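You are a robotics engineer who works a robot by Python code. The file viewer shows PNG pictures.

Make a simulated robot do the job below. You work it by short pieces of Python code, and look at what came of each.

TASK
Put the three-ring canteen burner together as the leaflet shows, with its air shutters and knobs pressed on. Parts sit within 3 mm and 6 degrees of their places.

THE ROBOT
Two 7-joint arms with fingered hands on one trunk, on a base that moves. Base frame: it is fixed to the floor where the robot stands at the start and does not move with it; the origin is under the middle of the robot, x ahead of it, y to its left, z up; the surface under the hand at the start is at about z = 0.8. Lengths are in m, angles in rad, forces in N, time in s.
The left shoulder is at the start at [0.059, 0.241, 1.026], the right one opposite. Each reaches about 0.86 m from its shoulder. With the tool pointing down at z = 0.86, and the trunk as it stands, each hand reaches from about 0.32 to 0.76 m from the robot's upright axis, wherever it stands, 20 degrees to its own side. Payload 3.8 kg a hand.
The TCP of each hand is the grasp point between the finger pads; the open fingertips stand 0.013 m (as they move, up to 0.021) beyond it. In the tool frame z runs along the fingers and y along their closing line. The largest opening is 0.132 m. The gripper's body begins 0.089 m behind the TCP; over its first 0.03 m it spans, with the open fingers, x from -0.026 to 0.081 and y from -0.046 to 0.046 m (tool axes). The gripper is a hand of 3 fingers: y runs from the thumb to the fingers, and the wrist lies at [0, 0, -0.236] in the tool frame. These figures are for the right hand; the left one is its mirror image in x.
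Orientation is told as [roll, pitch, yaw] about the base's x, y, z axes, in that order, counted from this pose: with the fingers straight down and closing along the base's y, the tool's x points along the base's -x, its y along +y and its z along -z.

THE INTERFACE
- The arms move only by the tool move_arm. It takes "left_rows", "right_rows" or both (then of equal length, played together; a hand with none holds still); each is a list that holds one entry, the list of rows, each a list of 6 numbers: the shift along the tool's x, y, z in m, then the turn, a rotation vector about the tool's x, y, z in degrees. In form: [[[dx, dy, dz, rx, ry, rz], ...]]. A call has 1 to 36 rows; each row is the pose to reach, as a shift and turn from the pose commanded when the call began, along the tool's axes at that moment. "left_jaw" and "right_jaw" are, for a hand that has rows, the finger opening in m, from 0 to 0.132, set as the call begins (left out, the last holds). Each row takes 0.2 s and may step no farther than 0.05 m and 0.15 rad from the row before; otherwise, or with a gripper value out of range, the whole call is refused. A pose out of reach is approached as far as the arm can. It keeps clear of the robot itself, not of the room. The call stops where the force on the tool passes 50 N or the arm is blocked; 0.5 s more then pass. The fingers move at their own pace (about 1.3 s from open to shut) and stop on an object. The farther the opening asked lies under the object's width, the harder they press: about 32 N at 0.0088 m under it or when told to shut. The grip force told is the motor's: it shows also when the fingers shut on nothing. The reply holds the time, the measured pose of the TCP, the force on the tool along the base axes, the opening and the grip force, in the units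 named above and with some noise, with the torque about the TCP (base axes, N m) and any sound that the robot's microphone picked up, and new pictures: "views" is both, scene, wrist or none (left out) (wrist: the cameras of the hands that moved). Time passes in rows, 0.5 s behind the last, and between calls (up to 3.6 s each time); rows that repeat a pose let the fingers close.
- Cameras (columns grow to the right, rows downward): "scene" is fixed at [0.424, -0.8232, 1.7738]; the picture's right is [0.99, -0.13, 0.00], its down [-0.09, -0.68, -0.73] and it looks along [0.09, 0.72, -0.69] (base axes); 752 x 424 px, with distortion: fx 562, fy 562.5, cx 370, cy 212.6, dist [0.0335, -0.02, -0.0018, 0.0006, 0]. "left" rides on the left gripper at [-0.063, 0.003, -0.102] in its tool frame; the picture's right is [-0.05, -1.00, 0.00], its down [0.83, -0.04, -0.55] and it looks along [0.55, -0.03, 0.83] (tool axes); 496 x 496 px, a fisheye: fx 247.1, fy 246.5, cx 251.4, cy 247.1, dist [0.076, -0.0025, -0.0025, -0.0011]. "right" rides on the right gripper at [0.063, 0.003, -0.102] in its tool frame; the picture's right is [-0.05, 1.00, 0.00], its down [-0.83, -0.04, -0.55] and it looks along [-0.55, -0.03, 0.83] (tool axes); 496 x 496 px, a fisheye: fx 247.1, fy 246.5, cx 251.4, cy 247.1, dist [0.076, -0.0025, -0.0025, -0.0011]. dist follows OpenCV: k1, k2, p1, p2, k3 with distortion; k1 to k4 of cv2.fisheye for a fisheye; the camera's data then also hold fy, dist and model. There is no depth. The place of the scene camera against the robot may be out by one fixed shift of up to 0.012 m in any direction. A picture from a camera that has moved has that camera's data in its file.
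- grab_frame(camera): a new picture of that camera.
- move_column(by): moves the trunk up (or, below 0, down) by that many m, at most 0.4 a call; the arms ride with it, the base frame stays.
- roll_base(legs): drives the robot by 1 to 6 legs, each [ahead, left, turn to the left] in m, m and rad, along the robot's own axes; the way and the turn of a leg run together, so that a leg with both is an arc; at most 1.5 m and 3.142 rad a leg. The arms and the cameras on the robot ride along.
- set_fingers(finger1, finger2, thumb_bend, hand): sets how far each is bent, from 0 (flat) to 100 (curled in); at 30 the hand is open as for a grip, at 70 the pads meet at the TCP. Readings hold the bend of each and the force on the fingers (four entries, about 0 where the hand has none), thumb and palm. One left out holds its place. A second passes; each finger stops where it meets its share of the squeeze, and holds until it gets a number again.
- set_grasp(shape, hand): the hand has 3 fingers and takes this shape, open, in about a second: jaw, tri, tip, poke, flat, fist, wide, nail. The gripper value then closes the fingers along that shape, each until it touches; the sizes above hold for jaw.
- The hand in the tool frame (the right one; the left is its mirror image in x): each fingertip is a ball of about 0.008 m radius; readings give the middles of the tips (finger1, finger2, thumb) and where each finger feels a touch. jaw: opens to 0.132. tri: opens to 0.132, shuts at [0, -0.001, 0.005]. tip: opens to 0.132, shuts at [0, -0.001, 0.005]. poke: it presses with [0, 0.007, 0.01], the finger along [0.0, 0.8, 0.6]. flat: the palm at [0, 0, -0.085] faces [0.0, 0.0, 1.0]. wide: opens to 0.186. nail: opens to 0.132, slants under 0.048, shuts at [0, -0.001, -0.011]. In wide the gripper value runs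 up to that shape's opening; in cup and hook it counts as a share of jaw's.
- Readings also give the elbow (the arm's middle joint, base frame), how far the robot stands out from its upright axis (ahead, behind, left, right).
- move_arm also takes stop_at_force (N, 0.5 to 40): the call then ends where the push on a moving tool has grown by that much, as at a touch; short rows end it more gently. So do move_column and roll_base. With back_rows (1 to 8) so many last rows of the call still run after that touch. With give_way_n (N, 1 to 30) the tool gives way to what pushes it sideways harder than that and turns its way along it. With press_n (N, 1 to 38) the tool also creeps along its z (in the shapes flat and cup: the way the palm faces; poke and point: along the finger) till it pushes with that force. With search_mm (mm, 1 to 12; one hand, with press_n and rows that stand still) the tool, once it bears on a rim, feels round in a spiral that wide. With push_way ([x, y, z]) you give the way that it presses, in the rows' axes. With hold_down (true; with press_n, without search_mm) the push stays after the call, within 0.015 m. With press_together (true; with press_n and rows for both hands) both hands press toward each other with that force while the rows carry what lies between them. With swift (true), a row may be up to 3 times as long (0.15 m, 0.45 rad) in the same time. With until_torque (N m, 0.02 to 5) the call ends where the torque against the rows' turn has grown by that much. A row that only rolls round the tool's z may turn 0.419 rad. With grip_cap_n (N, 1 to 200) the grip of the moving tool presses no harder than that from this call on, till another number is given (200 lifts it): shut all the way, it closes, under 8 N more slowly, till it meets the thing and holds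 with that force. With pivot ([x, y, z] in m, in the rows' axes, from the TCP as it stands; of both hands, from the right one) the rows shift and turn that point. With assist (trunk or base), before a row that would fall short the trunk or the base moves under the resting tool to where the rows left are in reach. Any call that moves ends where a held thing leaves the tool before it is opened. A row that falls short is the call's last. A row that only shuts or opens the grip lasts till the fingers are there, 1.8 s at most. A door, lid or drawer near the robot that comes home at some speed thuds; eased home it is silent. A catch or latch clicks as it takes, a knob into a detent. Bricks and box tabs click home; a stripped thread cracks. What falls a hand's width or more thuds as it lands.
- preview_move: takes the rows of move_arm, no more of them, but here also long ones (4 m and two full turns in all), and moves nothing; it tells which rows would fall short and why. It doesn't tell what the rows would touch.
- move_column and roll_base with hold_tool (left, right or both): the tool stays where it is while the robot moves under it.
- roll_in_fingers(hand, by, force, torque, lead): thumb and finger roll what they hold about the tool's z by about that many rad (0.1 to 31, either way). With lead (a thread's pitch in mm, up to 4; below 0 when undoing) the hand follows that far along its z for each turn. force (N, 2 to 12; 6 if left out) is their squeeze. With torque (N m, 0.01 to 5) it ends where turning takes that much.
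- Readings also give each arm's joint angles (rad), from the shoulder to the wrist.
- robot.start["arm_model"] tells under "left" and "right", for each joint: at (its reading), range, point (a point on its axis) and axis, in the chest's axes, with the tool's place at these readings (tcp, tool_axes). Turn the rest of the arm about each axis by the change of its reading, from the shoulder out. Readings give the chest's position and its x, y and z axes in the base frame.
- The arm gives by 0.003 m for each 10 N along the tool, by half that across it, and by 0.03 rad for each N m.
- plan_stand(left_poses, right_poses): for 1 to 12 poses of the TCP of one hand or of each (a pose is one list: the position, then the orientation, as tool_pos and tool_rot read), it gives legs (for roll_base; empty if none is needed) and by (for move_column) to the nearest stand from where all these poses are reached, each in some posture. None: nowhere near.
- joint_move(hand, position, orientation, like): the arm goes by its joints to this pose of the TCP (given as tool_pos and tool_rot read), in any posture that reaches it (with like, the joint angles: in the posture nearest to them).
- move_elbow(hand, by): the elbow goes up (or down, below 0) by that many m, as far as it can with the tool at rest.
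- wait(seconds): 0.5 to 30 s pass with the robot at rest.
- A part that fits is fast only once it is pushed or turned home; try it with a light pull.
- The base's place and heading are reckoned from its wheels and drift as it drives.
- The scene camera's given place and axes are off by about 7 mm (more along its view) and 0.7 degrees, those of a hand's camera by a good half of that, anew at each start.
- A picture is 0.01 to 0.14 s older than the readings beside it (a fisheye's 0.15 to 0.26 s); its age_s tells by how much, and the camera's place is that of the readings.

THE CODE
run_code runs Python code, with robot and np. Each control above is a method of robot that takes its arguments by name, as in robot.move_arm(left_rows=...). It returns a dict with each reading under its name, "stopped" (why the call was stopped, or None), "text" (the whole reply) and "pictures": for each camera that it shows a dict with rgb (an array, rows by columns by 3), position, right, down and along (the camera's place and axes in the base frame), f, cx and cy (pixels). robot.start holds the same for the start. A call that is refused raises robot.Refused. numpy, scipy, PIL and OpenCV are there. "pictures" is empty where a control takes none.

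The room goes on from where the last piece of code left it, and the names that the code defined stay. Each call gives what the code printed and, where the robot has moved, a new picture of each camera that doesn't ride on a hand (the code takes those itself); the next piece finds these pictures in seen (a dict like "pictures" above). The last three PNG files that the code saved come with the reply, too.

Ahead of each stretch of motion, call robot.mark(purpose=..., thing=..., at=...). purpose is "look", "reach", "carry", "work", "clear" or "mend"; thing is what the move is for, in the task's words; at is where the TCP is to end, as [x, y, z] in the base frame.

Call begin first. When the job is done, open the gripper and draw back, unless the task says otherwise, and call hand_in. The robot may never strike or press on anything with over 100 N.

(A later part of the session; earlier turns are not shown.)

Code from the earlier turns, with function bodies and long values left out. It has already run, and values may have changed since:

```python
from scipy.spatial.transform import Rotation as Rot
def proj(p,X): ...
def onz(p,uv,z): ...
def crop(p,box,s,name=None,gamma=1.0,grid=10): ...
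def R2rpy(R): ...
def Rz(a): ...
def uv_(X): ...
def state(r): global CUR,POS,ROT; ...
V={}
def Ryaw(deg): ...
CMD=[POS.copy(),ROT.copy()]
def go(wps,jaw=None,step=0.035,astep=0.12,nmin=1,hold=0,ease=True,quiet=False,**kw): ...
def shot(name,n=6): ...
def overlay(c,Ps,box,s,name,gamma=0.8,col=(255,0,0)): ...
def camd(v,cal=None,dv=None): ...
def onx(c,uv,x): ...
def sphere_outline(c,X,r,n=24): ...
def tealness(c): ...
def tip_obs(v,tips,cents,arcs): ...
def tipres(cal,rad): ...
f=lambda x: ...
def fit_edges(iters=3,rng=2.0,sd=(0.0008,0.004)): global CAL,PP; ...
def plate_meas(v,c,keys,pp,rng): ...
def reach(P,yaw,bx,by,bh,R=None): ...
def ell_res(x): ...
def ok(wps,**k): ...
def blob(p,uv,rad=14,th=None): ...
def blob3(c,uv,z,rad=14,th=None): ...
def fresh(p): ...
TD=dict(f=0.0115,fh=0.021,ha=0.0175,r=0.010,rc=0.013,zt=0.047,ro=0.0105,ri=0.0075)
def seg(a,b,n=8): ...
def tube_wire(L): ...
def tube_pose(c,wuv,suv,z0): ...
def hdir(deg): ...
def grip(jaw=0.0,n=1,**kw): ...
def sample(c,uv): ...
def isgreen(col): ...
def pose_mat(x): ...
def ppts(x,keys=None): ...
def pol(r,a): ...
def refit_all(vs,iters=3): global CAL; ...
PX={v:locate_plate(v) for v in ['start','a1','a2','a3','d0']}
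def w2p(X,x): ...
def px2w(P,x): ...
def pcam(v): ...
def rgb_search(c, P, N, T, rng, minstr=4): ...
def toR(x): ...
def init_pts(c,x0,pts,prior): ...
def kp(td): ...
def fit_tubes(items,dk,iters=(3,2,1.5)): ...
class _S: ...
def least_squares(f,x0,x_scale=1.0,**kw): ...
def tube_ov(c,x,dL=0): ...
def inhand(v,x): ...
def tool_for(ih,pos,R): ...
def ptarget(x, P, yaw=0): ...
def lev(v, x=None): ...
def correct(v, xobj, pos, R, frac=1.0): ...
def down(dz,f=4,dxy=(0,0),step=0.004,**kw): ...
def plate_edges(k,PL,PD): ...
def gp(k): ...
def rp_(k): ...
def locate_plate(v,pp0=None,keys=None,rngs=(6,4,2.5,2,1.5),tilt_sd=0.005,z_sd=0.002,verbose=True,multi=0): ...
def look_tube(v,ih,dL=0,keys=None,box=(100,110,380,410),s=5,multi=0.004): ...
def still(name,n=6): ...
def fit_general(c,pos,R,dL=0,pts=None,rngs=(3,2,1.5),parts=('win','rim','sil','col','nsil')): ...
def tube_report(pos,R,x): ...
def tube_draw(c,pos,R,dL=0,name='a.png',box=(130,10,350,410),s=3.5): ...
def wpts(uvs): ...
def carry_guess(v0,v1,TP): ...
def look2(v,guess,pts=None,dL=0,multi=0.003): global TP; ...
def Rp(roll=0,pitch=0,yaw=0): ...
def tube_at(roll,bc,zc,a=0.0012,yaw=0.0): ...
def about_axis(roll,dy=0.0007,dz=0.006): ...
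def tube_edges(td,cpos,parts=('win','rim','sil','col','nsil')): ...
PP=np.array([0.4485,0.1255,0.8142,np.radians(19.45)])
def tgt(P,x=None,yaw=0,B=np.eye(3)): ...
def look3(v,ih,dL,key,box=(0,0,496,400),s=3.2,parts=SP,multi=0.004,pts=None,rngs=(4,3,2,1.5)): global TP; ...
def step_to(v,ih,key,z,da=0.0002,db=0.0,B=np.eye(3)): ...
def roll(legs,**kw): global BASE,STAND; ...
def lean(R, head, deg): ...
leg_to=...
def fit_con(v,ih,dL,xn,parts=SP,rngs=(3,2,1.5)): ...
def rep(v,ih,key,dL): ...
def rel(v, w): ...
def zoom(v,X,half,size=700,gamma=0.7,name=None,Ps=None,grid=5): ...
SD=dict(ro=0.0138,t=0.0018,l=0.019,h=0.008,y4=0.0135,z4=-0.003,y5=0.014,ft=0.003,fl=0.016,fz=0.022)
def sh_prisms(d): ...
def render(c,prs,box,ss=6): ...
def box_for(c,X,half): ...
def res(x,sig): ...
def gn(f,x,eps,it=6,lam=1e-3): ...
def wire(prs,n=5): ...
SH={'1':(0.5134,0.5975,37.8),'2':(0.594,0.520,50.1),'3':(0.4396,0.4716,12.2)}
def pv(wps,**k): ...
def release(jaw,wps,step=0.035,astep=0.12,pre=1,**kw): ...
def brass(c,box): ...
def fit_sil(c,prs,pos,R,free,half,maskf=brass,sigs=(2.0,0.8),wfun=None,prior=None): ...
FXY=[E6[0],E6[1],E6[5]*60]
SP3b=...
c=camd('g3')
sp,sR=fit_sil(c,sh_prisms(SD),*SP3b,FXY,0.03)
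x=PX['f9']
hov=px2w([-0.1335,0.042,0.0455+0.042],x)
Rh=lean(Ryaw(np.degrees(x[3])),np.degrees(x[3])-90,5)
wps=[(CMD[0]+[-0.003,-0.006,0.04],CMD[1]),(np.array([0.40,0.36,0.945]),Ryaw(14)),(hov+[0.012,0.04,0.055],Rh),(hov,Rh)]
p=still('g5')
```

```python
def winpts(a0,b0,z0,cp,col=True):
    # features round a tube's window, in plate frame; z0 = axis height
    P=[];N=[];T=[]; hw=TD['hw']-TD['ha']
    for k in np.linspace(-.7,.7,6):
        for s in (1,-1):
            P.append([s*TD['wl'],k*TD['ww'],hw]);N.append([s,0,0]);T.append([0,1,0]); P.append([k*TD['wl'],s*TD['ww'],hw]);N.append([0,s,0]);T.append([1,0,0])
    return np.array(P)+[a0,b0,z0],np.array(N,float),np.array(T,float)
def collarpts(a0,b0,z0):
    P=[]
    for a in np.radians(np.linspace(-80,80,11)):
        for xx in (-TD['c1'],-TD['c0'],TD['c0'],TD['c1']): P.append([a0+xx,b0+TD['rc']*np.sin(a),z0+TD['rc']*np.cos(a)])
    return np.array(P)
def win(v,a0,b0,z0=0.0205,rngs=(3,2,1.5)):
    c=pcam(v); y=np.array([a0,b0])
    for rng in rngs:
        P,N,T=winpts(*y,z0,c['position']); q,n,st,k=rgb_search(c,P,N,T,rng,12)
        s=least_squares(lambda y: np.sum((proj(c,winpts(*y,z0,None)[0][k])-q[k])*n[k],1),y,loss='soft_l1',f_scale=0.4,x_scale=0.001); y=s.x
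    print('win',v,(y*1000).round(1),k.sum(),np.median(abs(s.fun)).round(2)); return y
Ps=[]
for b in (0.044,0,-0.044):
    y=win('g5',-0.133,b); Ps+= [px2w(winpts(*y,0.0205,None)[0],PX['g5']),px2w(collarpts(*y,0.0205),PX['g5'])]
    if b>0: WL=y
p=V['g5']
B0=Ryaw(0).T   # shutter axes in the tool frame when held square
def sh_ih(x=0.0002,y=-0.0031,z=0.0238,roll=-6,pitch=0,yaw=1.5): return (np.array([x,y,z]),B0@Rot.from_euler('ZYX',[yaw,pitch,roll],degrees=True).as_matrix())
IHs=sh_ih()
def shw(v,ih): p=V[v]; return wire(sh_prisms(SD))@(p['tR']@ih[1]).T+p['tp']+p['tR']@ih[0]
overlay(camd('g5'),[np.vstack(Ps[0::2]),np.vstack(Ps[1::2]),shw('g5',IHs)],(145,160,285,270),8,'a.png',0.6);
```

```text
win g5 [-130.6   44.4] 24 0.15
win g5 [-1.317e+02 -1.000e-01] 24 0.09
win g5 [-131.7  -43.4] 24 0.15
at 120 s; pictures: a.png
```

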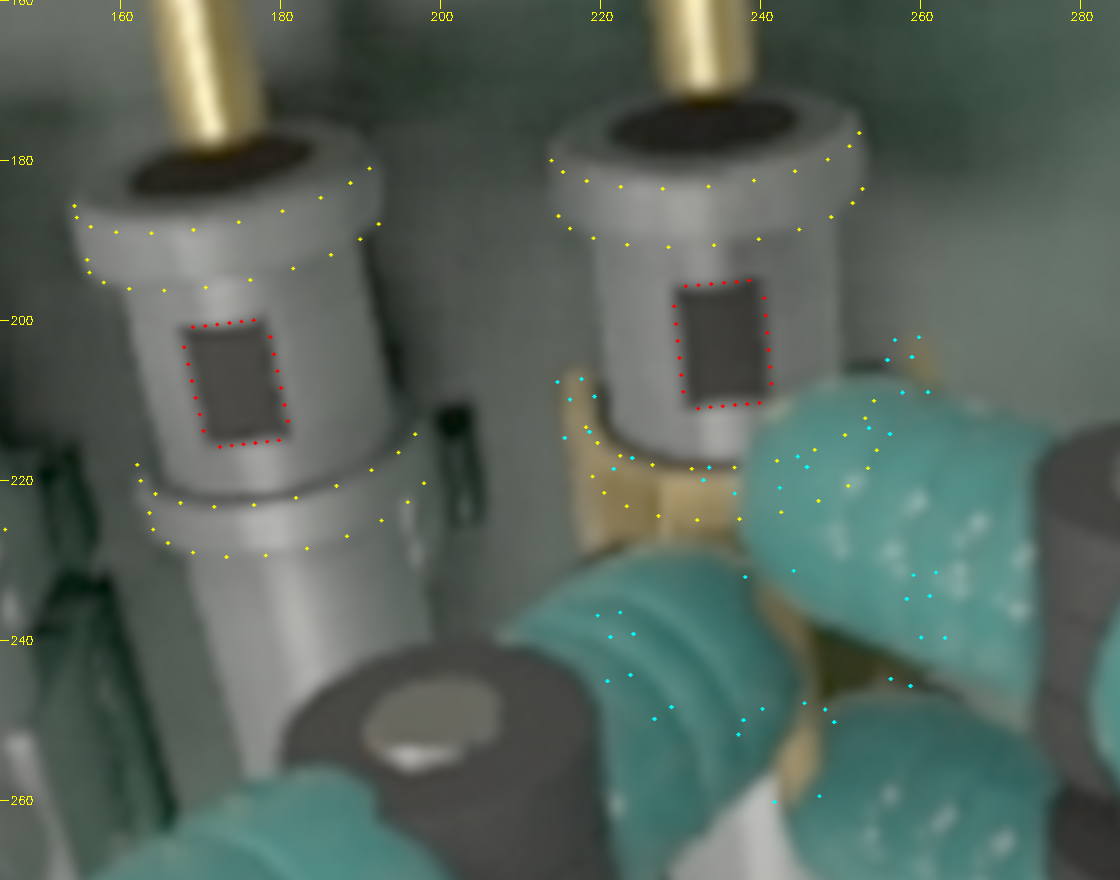

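```python
IHs=sh_ih(x=0.0003,y=-0.0026,z=0.024,roll=-5.5,yaw=2.0)
Z0=0.0215
def sh_to(v,ih,a,b,dz): return rel(v,tool_for(ih,*tgt([a,b,Z0+dz],PX[v])))
w=sh_to('g5',IHs,-0.1317,0.0444,0.019); print(w[0]-CMD[0],np.degrees(R2rpy(w[1])))
if ok([w],step=0.012):
    go([w],step=0.012,stop_at_force=3)
    p=still('g6'); PX['g6']=locate_plate('g6',pp0=PX['g5'],multi=0.003)
    Ps=[]
    for b in (0.044,0,-0.044):
        y=win('g6',-0.1315,b,Z0+0.001); Ps+= [px2w(winpts(*y,Z0+0.001,None)[0],PX['g6']),px2w(collarpts(*y,Z0),PX['g6'])]
    print('shutter',(w2p(p['tp']+p['tR']@IHs[0],PX['g6'])*1000).round(1))
    overlay(camd('g6'),[np.vstack(Ps[0::2]),np.vstack(Ps[1::2]),shw('g6',IHs)],(145,160,285,270),8,'a.png',0.6)
    crop(p,(195,175,285,265),11,'b.png',0.6,grid=5)
```

```text
[ 0.00109493 -0.00198635 -0.02752465] [ 5.49667007  0.19165294 17.77247118]
t 121.6 stop None pos [0.3116 0.1239 0.8785] rpy [ 5.4  0.1 18. ] F [0.5, -0.5, -0.2] M [-0.02, -0.02, 0.03] w 0.0001 g 17.4 q [1.733, 0.749, -0.792, 2.365, 1.653, -1.895, 0.471] elb [0.4933, -0.107, 0.9912]
  > right joints allow a turn about the tool's z of: [2.443, -3.491]
  err mm [ 1.2  0.4 -1. ] deg [-0.06 -0.16  0.28]
F [0.6, -0.1, 0.4] M [0.01, -0.01, 0.02] w 0.0001 g 18.1
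g6 tool [0.3103 0.1232 0.8802] [ 5.35  0.06 17.96] sd [0. 0. 0.]
plate g6 [0.4514 0.1273 0.8142] [20.    0.17  0.3 ] n 86 mad 0.3 score 258.0
numpy/_core/fromnumeric.py:3860: RuntimeWarning: Mean of empty slice.
  return _methods._mean(a, axis=axis, dtype=dtype,
numpy/_core/_methods.py:144: RuntimeWarning: invalid value encountered in scalar divide
  ret = ret.dtype.type(ret / rcount)
win g6 [-132.2   20.5] 0 nan
win g6 [-129.7    0.6] 13 0.05
win g6 [-129.7  -42.5] 15 0.18
shutter [-134.5   44.3   41.2]
at 122 s; pictures: scene, a.png, b.png
```

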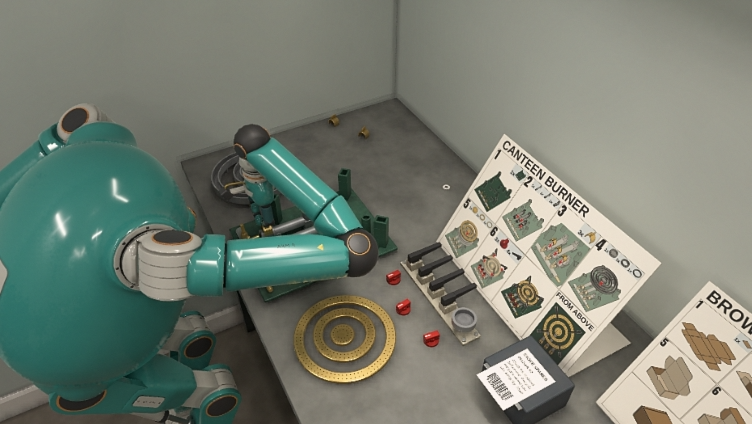

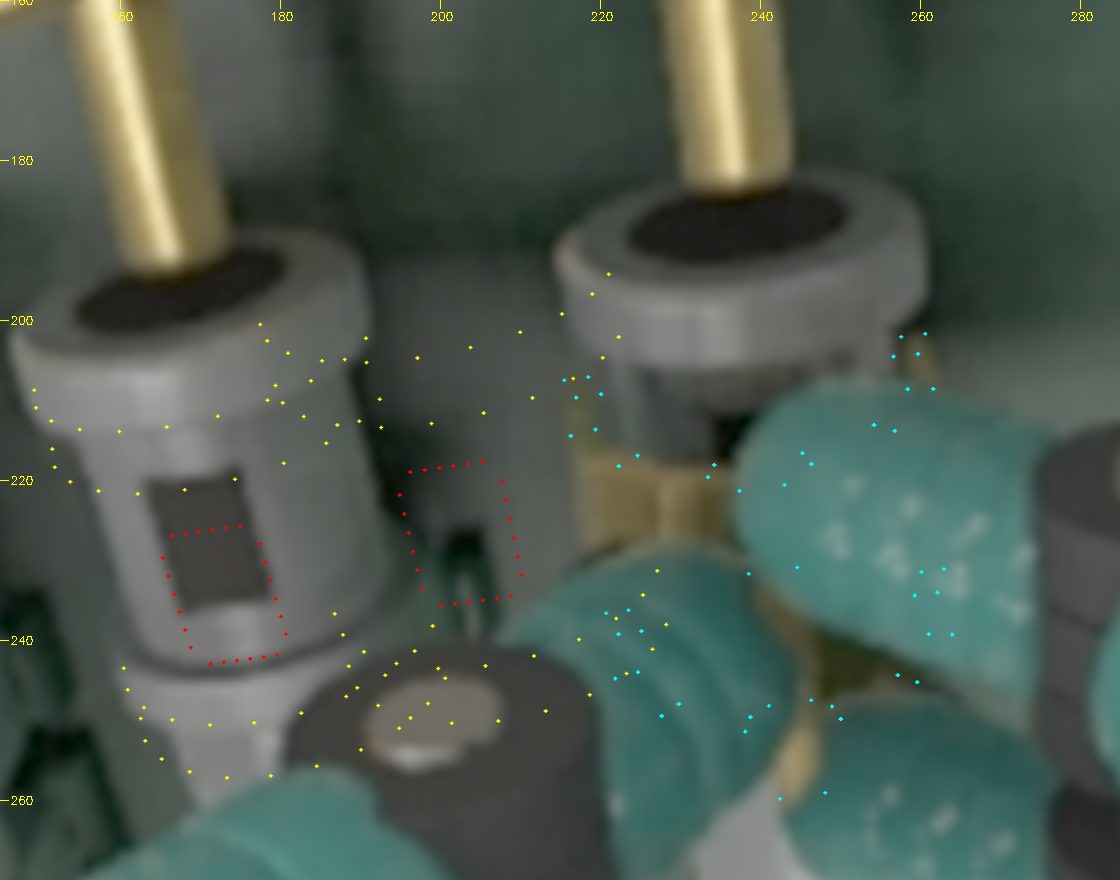

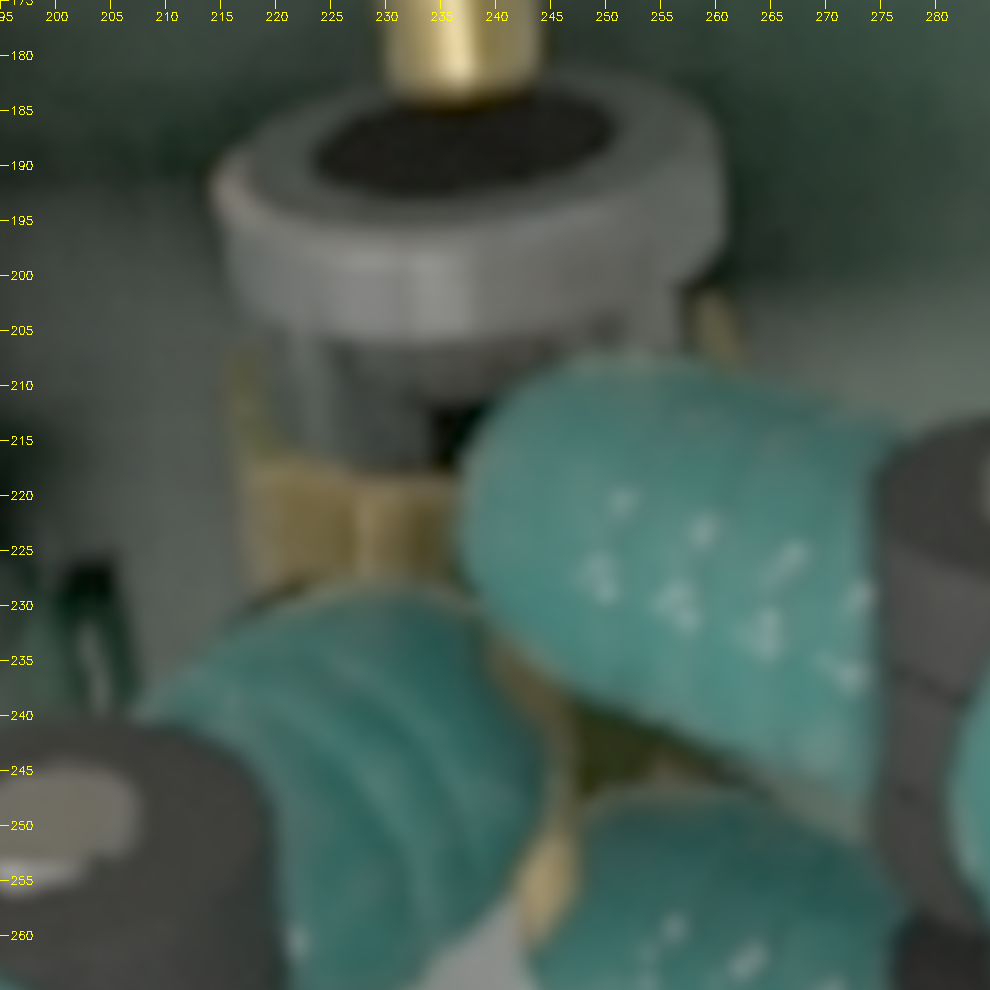

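```python
def colfeat(a0,b0,z0):
    P=[];N=[];T=[]
    for a in np.radians(np.linspace(-70,70,11)):
        n=np.array([0,np.sin(a),np.cos(a)]); t=[0,n[2],-n[1]]
        for xx in (-TD['c1'],-TD['c0']): P.append(n*TD['rc']+[a0+xx,b0,z0]); N.append([1,0,0]); T.append(t)
    for a in np.radians(np.arange(0,360,20)):
        n=np.array([0,np.sin(a),np.cos(a)]); P.append(n*RM+[a0-TD['c1'],b0,z0]); N.append(n); T.append([0,n[2],-n[1]])
    return np.array(P),np.array(N,float),np.array(T,float)
RM=0.0088
def colfit(v,a0,b0,z0=None,rngs=(2.5,2,1.5),freez=False):
    c=pcam(v); y=np.array([a0,b0,Z0 if z0 is None else z0])
    for rng in rngs:
        P,N,T=colfeat(*y); q,n,st,k=rgb_search(c,P,N,T,rng,3); zz=y[2]
        s=least_squares(lambda y: np.r_[np.sum((proj(c,colfeat(*y)[0][k])-q[k])*n[k],1),(y[2]-zz)*(0 if freez else 1e5)],y,loss='soft_l1',f_scale=0.3,x_scale=0.001); y=s.x
    print('collar',v,(y*1000).round(1),k.sum(),np.median(abs(s.fun)).round(2)); return y
PX['g6']=PX['g5'].copy(); Ps=[]
for v in ('g5','g6'):
    for b in (0.044,0,-0.044):
        y=colfit(v,-0.132,b)
        if v=='g6': Ps.append(px2w(colfeat(*y)[0],PX[v]))
for b in (0,-0.044): win('g6',-0.132,b,Z0+0.001)
p=V['g6']; print('shutter',(w2p(p['tp']+p['tR']@IHs[0],PX['g6'])*1000).round(1))
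overlay(camd('g6'),[np.vstack(Ps),shw('g6',IHs)],(145,160,285,270),8,'a.png',0.6);
```

```text
collar g5 [-132.    44.3   21.5] 36 0.27
collar g5 [-133.1   -0.    21.5] 38 0.33
collar g5 [-132.9  -42.7   21.5] 39 0.36
collar g6 [-131.5   44.7   21.5] 39 0.57
collar g6 [-132.5   -0.    21.5] 40 0.22
collar g6 [-132.4  -43.    21.5] 37 0.33
win g6 [-131.9    0.5] 24 0.1
win g6 [-131.7  -42.5] 24 0.13
shutter [-131.8   44.1   41.2]
at 122 s; pictures: a.png
```

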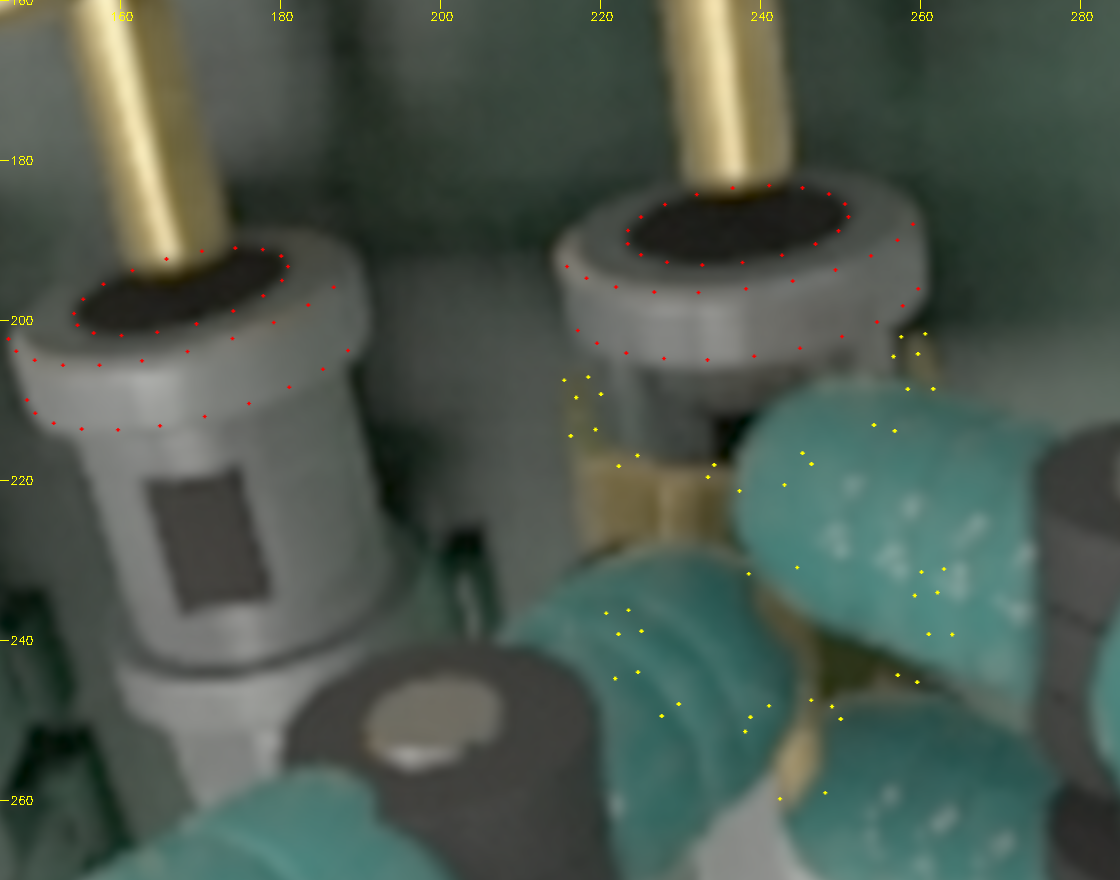

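```python
w1=sh_to('g6',IHs,-0.1310,0.0446,0.016); w2=sh_to('g6',IHs,-0.1310,0.0446,-0.002)
print(w1[0]-CMD[0],w2[0]-CMD[0])
robot.mark(purpose='work',thing='air shutter',at=list(map(float,w2[0])))
go([w1,w2],step=0.004,ease=False,stop_at_force=5)
p=still('g7'); PX['g7']=PX['g5'].copy(); print(CUR['right_finger forces'],CUR['right_touch'])
y=colfit('g7',-0.1315,0.0447); print('shutter',(w2p(p['tp']+p['tR']@IHs[0],PX['g7'])*1000).round(1))
overlay(camd('g7'),[px2w(colfeat(*y)[0],PX['g7']),shw('g7',IHs)],(195,175,285,265),11,'a.png',0.55);
```

```text
[ 0.00065867  0.00075771 -0.00370196] [ 0.00058146  0.00076429 -0.0217018 ]
t 124.0 stop stopped in row 6 (right hand): the force on the tool changed by as much as was asked; the commanded pose now lies on the row's line, as far along as the tool got pos [0.3106 0.1248 0.862 ] rpy [ 5.6  0.6 17.5] F [-0.4, -1.0, 0.7] M [0.02, -0.01, 0.0] w 0.0001 g 18.4 q [1.798, 0.831, -0.935, 2.375, 1.635, -1.742, 0.452] elb [0.4975, -0.1215, 1.0191]
  > right joints allow a turn about the tool's z of: [2.443, -3.316]
  > heard: snap
  > stopped in row 6 (right hand): the force on the tool changed by as much as was asked; the commanded pose now lies on the row's line, as far along as the tool got
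F [-2.7, -0.2, 0.5] M [0.05, 0.04, 0.02] w 0.0001 g 18.5
g7 tool [0.3118 0.1252 0.8622] [ 5.52  0.53 17.55] sd [0. 0. 0.]
[10.5, 10.4, 0.0, 0.0, 15.9, 0.1] [[0.0087, 0.0021, 0.0075], [-0.011, 0.0036, 0.0074], [-0.0004, -0.0005, 0.0051]]
collar g7 [-130.1   44.9   21.5] 33 0.29
shutter [-129.9   45.5   23.2]
at 124 s; pictures: scene, a.png
```

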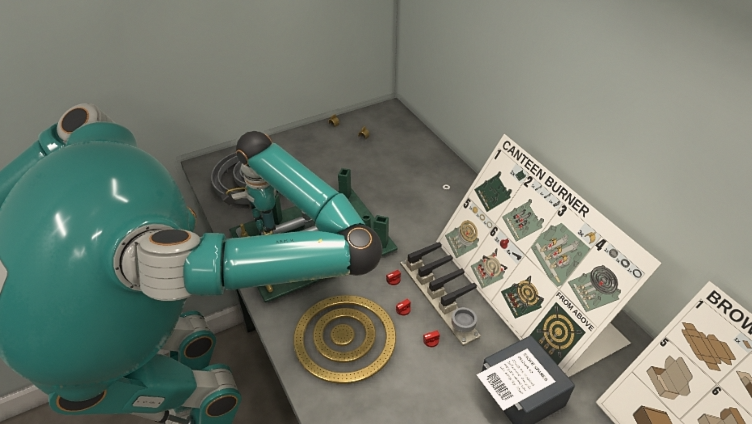

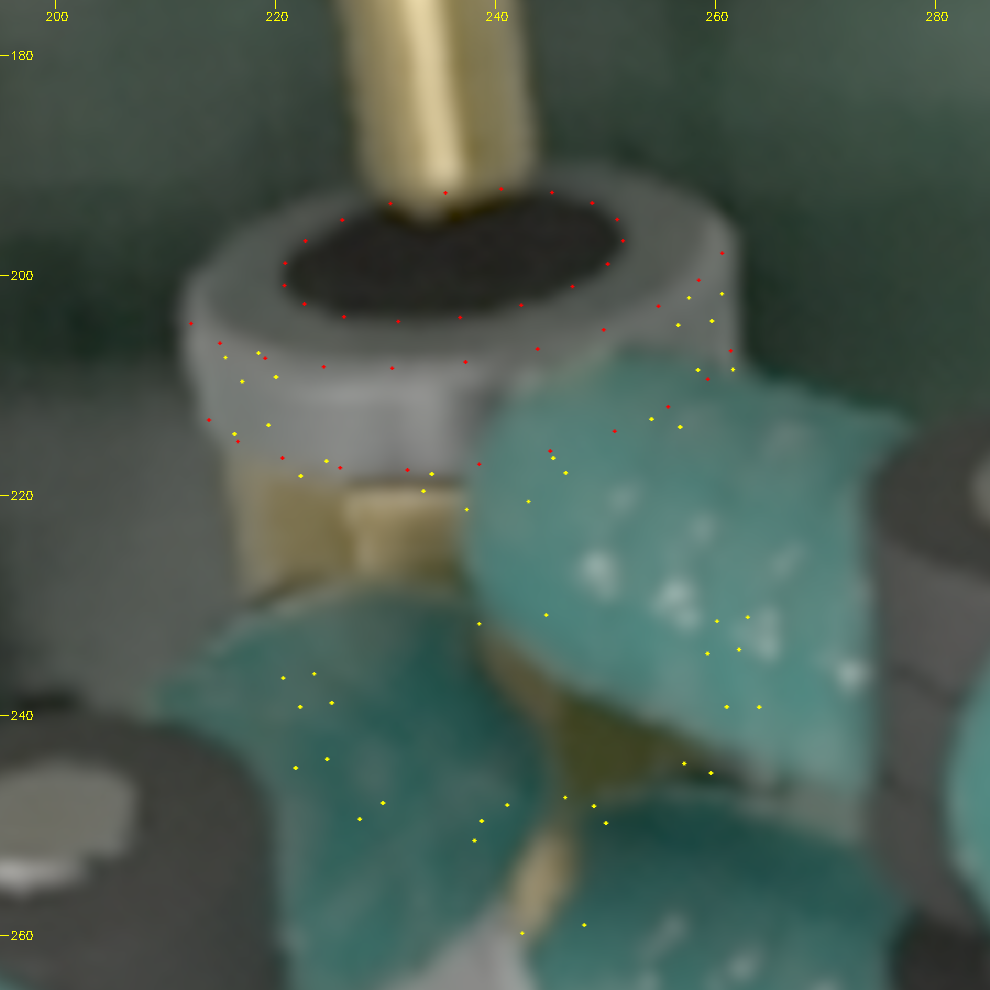

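```python
fresh(V['g7']); z_before=POS[2]
r=down(0.004,f=10,step=0.002)
print('sank mm',round((z_before-POS[2])*1000,1))
end=CMD[0]+[0.004,-0.002,0.07]
robot.mark(purpose='clear',thing='air shutter',at=list(map(float,end)))
release(0.014,[(CMD[0]+[0,-0.001,0.025],CMD[1]),(end,Ryaw(20))],step=0.025)
p=shot('g8'); PX['g8']=locate_plate('g8',pp0=PX['g5'],multi=0.002)
y=colfit('g8',-0.1315,0.0447)
pos,R=tgt([y[0],y[1],Z0],PX['g8'])
overlay(camd('g8'),[px2w(colfeat(*y)[0],PX['g8']),wire(sh_prisms(SD))@R.T+pos],(195,155,285,245),11,'a.png',0.6);
```

```text
t 125.9 stop stopped in row 3 (right hand): the force on the tool changed by as much as was asked; the commanded pose now lies on the row's line, as far along as the tool got pos [0.3125 0.1243 0.8617] rpy [ 6.   0.5 17.6] F [-3.2, 0.9, 0.8] M [0.08, 0.06, 0.01] w 0.0001 g 18.0 q [1.792, 0.836, -0.932, 2.381, 1.634, -1.737, 0.449] elb [0.4975, -0.1251, 1.0159]
  > right joints allow a turn about the tool's z of: [2.443, -3.316]
  > stopped in row 3 (right hand): the force on the tool changed by as much as was asked; the commanded pose now lies on the row's line, as far along as the tool got
sank mm 0.4
t 128.3 stop None pos [0.3157 0.1225 0.9329] rpy [-0.2 -0.1 20.1] F [0.8, 0.2, 0.2] M [0.03, 0.01, 0.0] w 0.0127 g 0.1 q [2.112, 0.869, -1.002, 2.26, 1.911, -1.747, 0.4] elb [0.4956, -0.1096, 1.1087]
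  > right joints allow a turn about the tool's z of: [2.793, -3.491]
g8 tool [0.3157 0.1225 0.9321] [-0.14  0.04 20.02] sd [0. 0. 0.]
plate g8 [0.4495 0.1264 0.8128] [19.74 -0.06  0.38] n 112 mad 0.23 score 388.0
collar g8 [-132.    43.6   21.5] 34 0.24
at 128 s; pictures: scene, a.png
```

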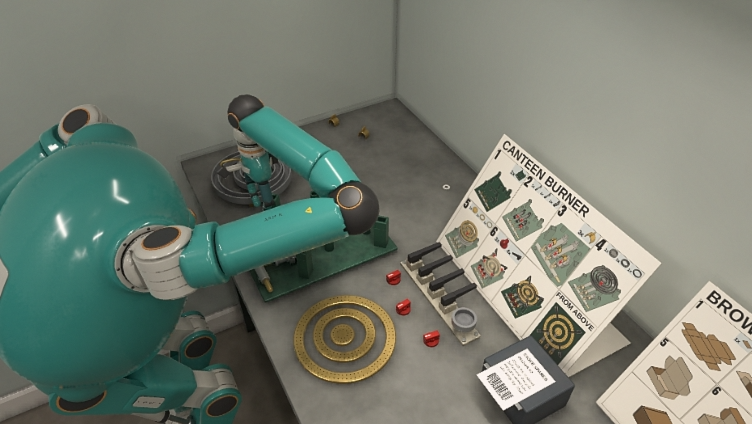

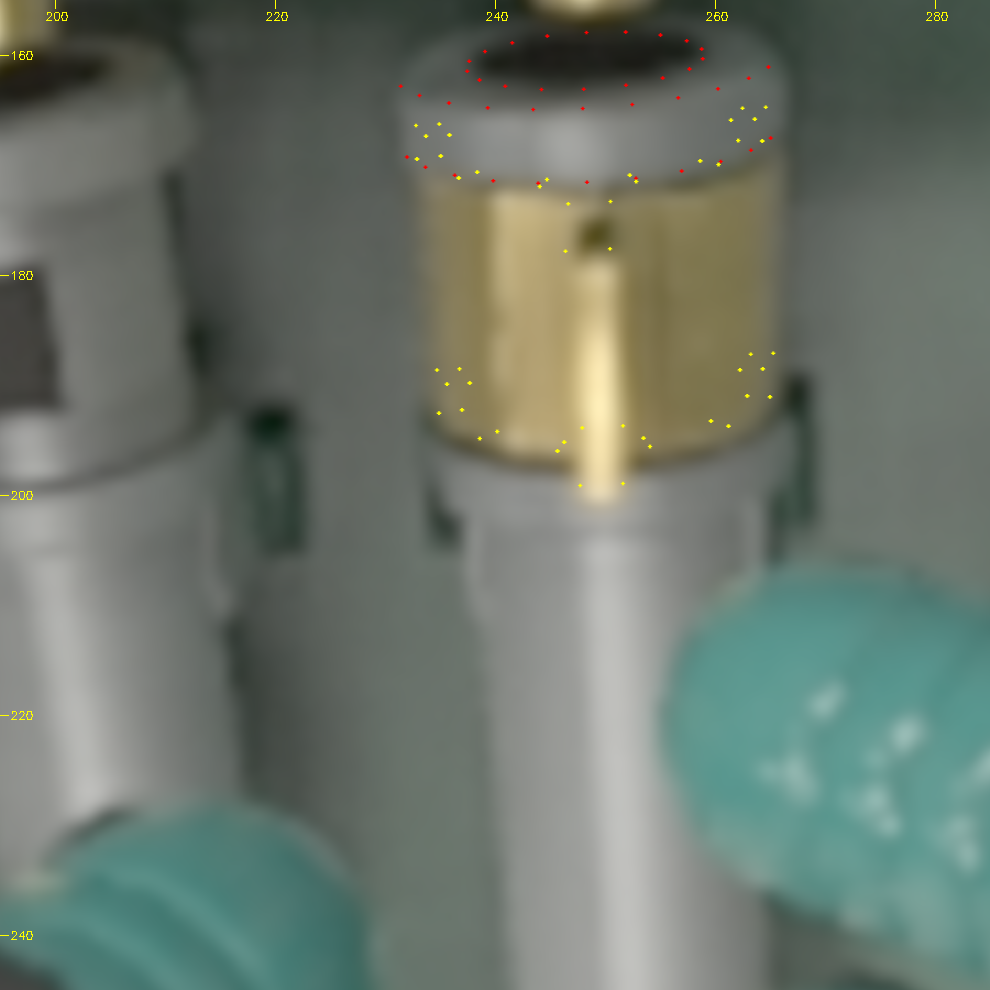

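```python
c=camd('f1'); print('wall',[uv_(onz(c,u,0.8025)).round(4) for u in [(452,30),(420,97),(385,165),(362,205)]])
P2=np.array([0.594,0.520,0.834])
robot.mark(purpose='reach',thing='air shutter',at=list(map(float,P2)))
r=roll([leg_to(-0.005,0.040,69)])
def Rsh(yaw,l=5.5): return lean(Ryaw(yaw),yaw-90,l)
wps=[(np.array([0.42,0.43,0.93]),Rsh(58,3)),(P2+[-0.012,-0.008,0.055],Rsh(50.1)),(P2+[0,0,0.028],Rsh(50.1))]
if ok(wps) and ok(wps+[(P2,Rsh(50.1))]):
    go(wps,jaw=0.012)
    p=still('h1'); c=camd('h1')
    crop(p,(100,60,440,340),3.2,'a.png',0.7,grid=20)
```

```text
wall [array([0.6296, 0.4203, 0.8025]), array([0.6952, 0.4168, 0.8025]), array([0.7573, 0.4154, 0.8025]), array([0.7964, 0.4143, 0.8025])]
t 130.9 stop None pos [0.1607 0.3266 0.9317] rpy [-0.2  0.1 65.6] F [-0.6, -0.5, 0.4] M [0.01, -0.03, 0.0] w 0.0127 g 0.0 q [2.112, 0.869, -1.002, 2.26, 1.909, -1.747, 0.401] elb [0.4499, 0.2901, 1.1083]
base [-0.0032  0.0378  1.201 ] 68.8 [0.01  0.037 0.   ] [0.0138, 0.0827, 1.0446]
cmd-meas [ 2.3 -1.4  0. ]
t 134.5 stop None pos [0.593  0.5205 0.862 ] rpy [ 5.4  0.1 50. ] F [0.7, 0.3, 0.3] M [-0.02, -0.01, -0.02] w 0.0114 g 0.0 q [1.826, 1.101, -0.974, 0.845, 1.51, -1.693, -1.084] elb [0.5168, 0.2256, 1.0551]
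  > right joints allow a turn about the tool's z of: [4.014, -1.92]
  err mm [-1.   0.5  0. ] deg [-0.12 -0.05 -0.14]
F [0.8, -0.5, -0.3] M [0.05, 0.05, -0.03] w 0.0114 g 0.2
h1 tool [0.59   0.5195 0.8629] [ 5.27  0.18 49.98] sd [0. 0. 0.]
at 135 s; pictures: scene, a.png
```

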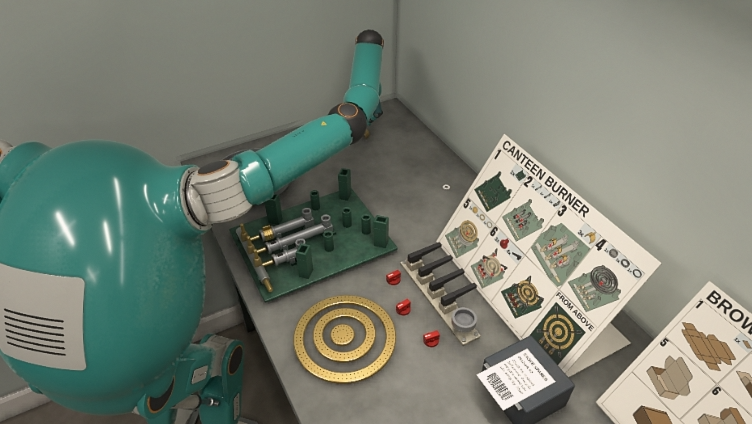

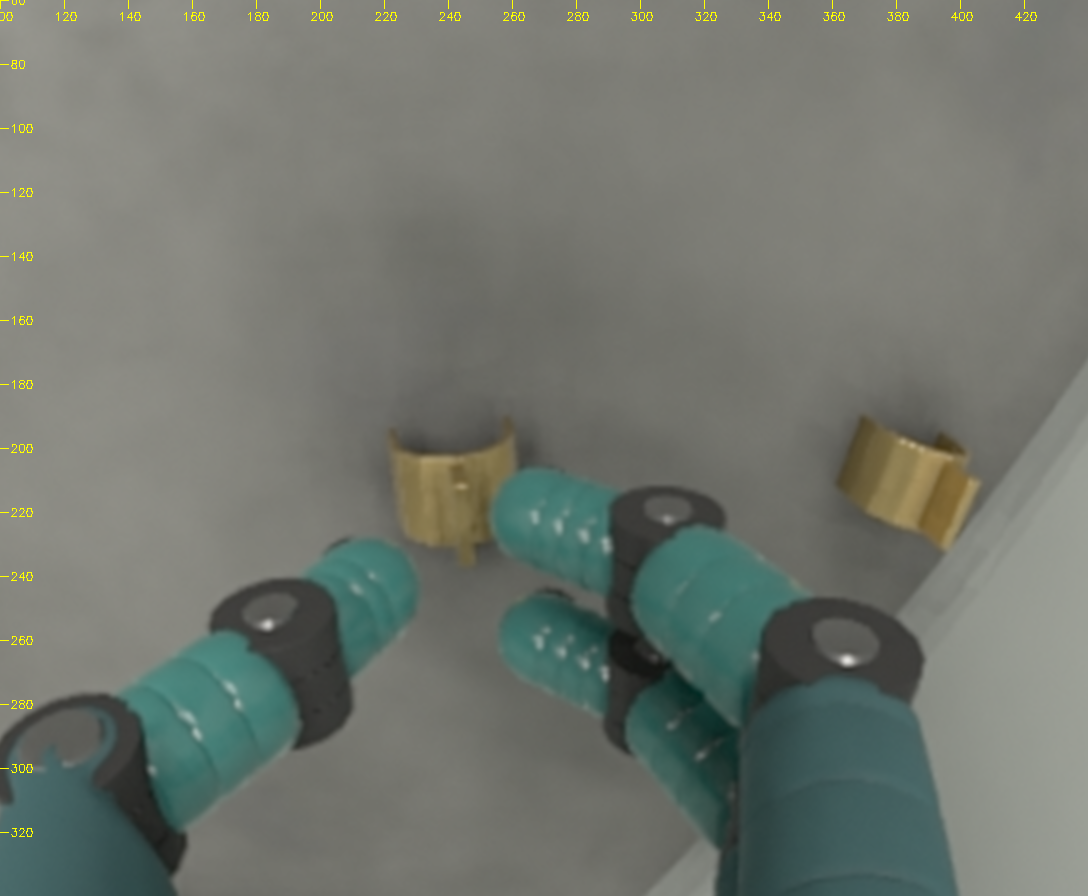

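```python
def find_sh(v,x,y,hd):
    c=camd(v); p=V[v]
    sp,sR=fit_sil(c,sh_prisms(SD),np.array([x,y,0.8025+SD['h']]),Rz(np.radians(hd)),FXY,0.03)
    yaw=np.degrees(np.arctan2(sR[1,0],sR[0,0])); print(v,sp.round(4),yaw.round(1),'in tool',(p['tR'].T@(sp-p['tp'])*1000).round(1)); return sp,sR,yaw
sp,sR,yaw=find_sh('h1',0.594,0.520,50.1); s1=find_sh('h1',*SH['1'])
def sh_grip(sp,yaw,l=5.5,hb=0.0202):
    R=Rsh(yaw,l); return sp+[0,0,hb]-R@[0,-0.0004,0.0047],R
w=rel('h1',sh_grip(sp,yaw)); print(w[0]-CMD[0])
go([(w[0]+[0,0,0.012],w[1]),w],step=0.012,stop_at_force=3)
p=still('h2'); sp,sR,yaw=find_sh('h2',sp[0],sp[1],yaw); print('want',sh_grip(sp,yaw)[0]-p['tp'])
zoom('h2',sp+[0,0,0.014],0.028,800,name='a.png',Ps=wire(sh_prisms(SD))@sR.T+sp);
```

```text
sil rms 4.51
h1 [0.5905 0.5231 0.809 ] 50.0 in tool [-3.3 -3.  53.8]
sil rms 6.65
h1 [0.5096 0.6008 0.809 ] 36.4 in tool [-10.7 108.4  64.1]
[ 0.00052687  0.00359636 -0.02894546]
t 136.6 stop None pos [0.5923 0.5234 0.8353] rpy [ 5.6 -0.3 49.8] F [0.1, 0.4, 0.5] M [-0.04, 0.0, 0.05] w 0.0114 g 0.0 q [1.789, 1.096, -1.014, 0.853, 1.536, -1.62, -1.08] elb [0.5189, 0.2231, 1.0449]
  > right joints allow a turn about the tool's z of: [4.014, -1.92]
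  err mm [-2.2 -0.2  2.2] deg [-0.03 -0.2  -0.25]
F [-0.3, -0.3, -0.1] M [0.0, 0.0, 0.0] w 0.0114 g 0.0
h2 tool [0.5922 0.523  0.8332] [ 5.54 -0.28 49.86] sd [0. 0. 0.]
sil rms 5.11
h2 [0.5921 0.5233 0.809 ] 50.8 in tool [-0.1 -2.1 24.1]
want [-1.77563634e-05  2.92720846e-04  7.18986532e-04]
at 137 s; pictures: scene, a.png
```

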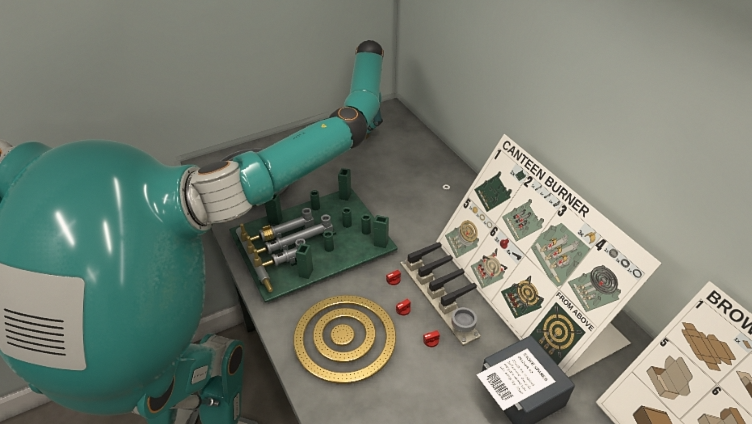

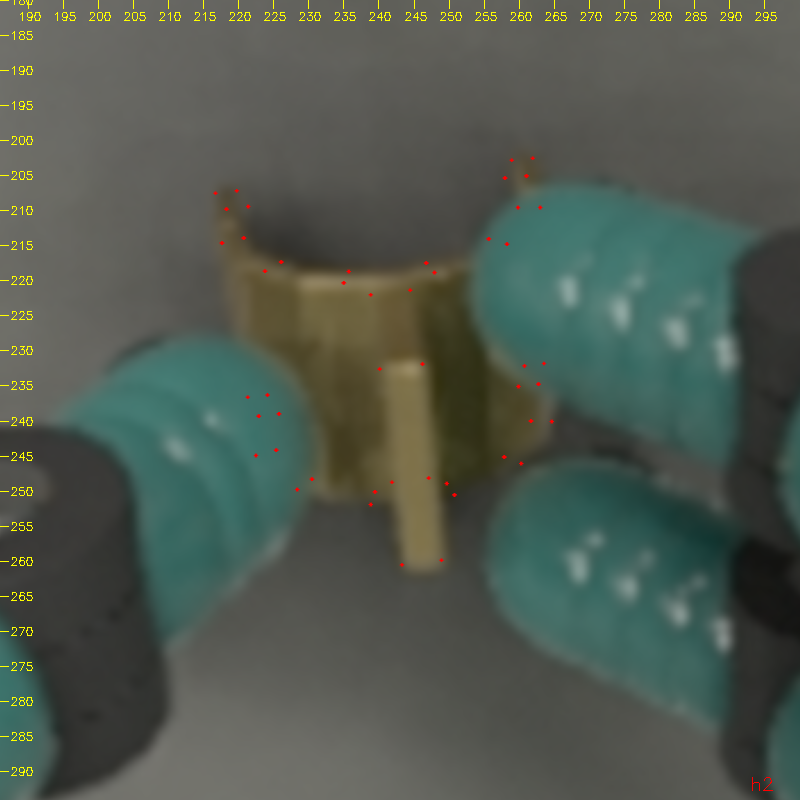

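```python
r=grip(0.0,grip_cap_n=18)
p=shot('h3'); print(CUR['right_touch'])
x=PX['g8'].copy(); x[4:]=0
def preimage(P,R,bx,by,bh):
    # the pose to hold now so that it is (P,R) after the base has gone to (bx,by,bh)
    b=np.array(CUR['robot x, y, heading']); Q=Rz(b[2]-np.radians(bh))
    return Q@(np.asarray(P)-[bx,by,0])+[b[0],b[1],0],Q@R
fin_=px2w([-0.1325,0,0.046],x); Rm=Rsh(np.degrees(x[3]))
pi=preimage(fin_+[0.018,0.004,0.088],Rm,-0.005,0.038,21); print(pi[0],np.degrees(R2rpy(pi[1])))
wps=[(CMD[0]+[-0.004,-0.004,0.04],CMD[1]),(np.array([0.45,0.44,0.935]),Rsh(56)),pi]
if sum(CUR['right_finger forces'])>10 and ok(wps):
    robot.mark(purpose='carry',thing='air shutter',at=list(map(float,fin_)))
    go(wps)
    print(CUR['right_finger forces'])
    p=shot('h4'); crop(p,(195,175,285,265),9,'b.png',0.6,grid=5)
```

```text
t 138.0 stop None pos [0.5922 0.5235 0.8358] rpy [ 5.6 -0.3 49.8] F [-0.2, -0.5, 0.3] M [0.0, 0.0, -0.03] w 0.0001 g 17.5 q [1.791, 1.096, -1.014, 0.853, 1.536, -1.62, -1.08] elb [0.5189, 0.2231, 1.0449]
  > right joints allow a turn about the tool's z of: [4.014, -1.92]
  tips [[0.0118, 0.007, 0.0065], [-0.012, 0.0081, 0.0055], [-0.0002, -0.009, 0.0055]] [2.3, 1.9, 0.0, 0.1, 4.0, 0.0]
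h3 tool [0.5921 0.523  0.8337] [ 5.55 -0.3  49.87] sd [0. 0. 0.]
[[0.0072, 0.0024, 0.0081], [-0.0104, 0.0008, 0.0049], [-0.0005, -0.0017, 0.0049]]
[0.19500305 0.32750065 0.94676479] [ 5.5         0.         67.54941945]
at 138 s; pictures: scene
```

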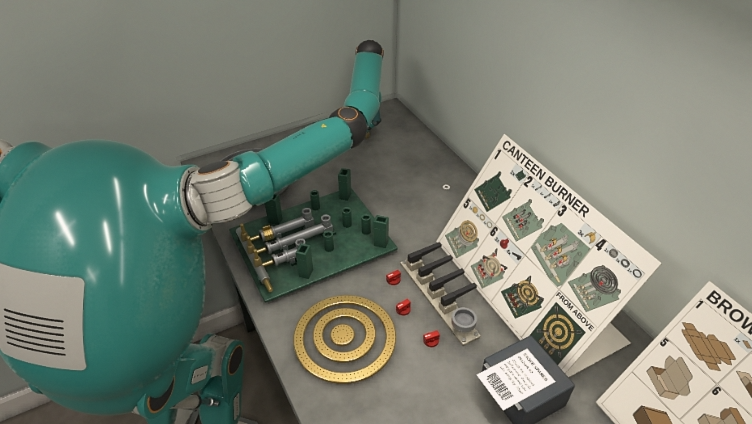

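```python
p=shot('h3'); r=robot.grab_frame(camera='right'); print(r.get('right_finger forces'),r.get('right_touch'))
crop(p,(195,175,285,265),9,'b.png',0.6,grid=5)
ff=r.get('right_finger forces')
if (ff is None or sum(ff)>10) and ok(wps):
    robot.mark(purpose='carry',thing='air shutter',at=list(map(float,fin_)))
    go(wps)
    print(CUR['right_finger forces'])
    if sum(CUR['right_finger forces'])>10:
        r=roll([leg_to(-0.005,0.038,21)])
        w=(fin_+[0,0,0.04],Rm)
        if ok([w],step=0.02):
            go([w],step=0.02)
            p=still('h5'); PX['h5']=locate_plate('h5',pp0=PX['g5'],multi=0.005)
            overlay(camd('h5'),[ppts(PX['h5'])],(60,100,400,400),3.2,'a.png',0.65)
```

```text
h3 tool [0.5921 0.523  0.8337] [ 5.55 -0.3  49.87] sd [0. 0. 0.]
None None
t 141.6 stop None pos [0.1915 0.3271 0.9467] rpy [ 5.   0.  67.4] F [0.7, 0.5, -0.9] M [-0.01, -0.02, 0.01] w 0.0001 g 18.0 q [1.993, 1.016, -0.873, 2.304, 1.918, -1.733, 0.253] elb [0.4941, 0.2516, 1.0973]
  > right joints allow a turn about the tool's z of: [2.967, -3.316]
  err mm [-3.5 -0.4 -0.1] deg [-0.18 -0.42 -0.17]
[10.0, 7.9, 0.1, 0.1, 15.8, 0.1]
t 144.0 stop None pos [0.3394 0.0907 0.9453] rpy [ 5.3  0.1 20.1] F [-0.3, 0.2, 0.0] M [-0.02, 0.02, 0.0] w 0.0001 g 17.4 q [1.991, 1.021, -0.871, 2.302, 1.918, -1.731, 0.248] elb [0.4878, -0.182, 1.0984]
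base [-0.0052  0.0354  0.373 ] 21.4 [0.008 0.035 0.   ] [0.0387, 0.0561, 1.0497]
cmd-meas [ 2.8 -5.4  1.5]
t 145.1 stop None pos [0.3231 0.0865 0.8977] rpy [ 5.3  0.  19.5] F [0.2, -0.3, -0.2] M [0.0, 0.02, 0.02] w 0.0001 g 18.2 q [1.906, 0.997, -0.935, 2.409, 1.798, -1.672, 0.328] elb [0.488, -0.1818, 1.0727]
  > right joints allow a turn about the tool's z of: [2.793, -3.316]
  err mm [-1.7  4.8 -1.1] deg [-0.22 -0.08 -0.2 ]
F [0.2, 0.0, 0.5] M [0.02, 0.01, 0.01] w 0.0001 g 18.2
h5 tool [0.3201 0.0862 0.8985] [ 5.26  0.16 19.61] sd [0. 0. 0.]
plate h5 [0.4472 0.1276 0.8138] [19.83 -0.15  0.27] n 99 mad 0.28 score 359.0
at 146 s; pictures: scene, b.png, a.png
```

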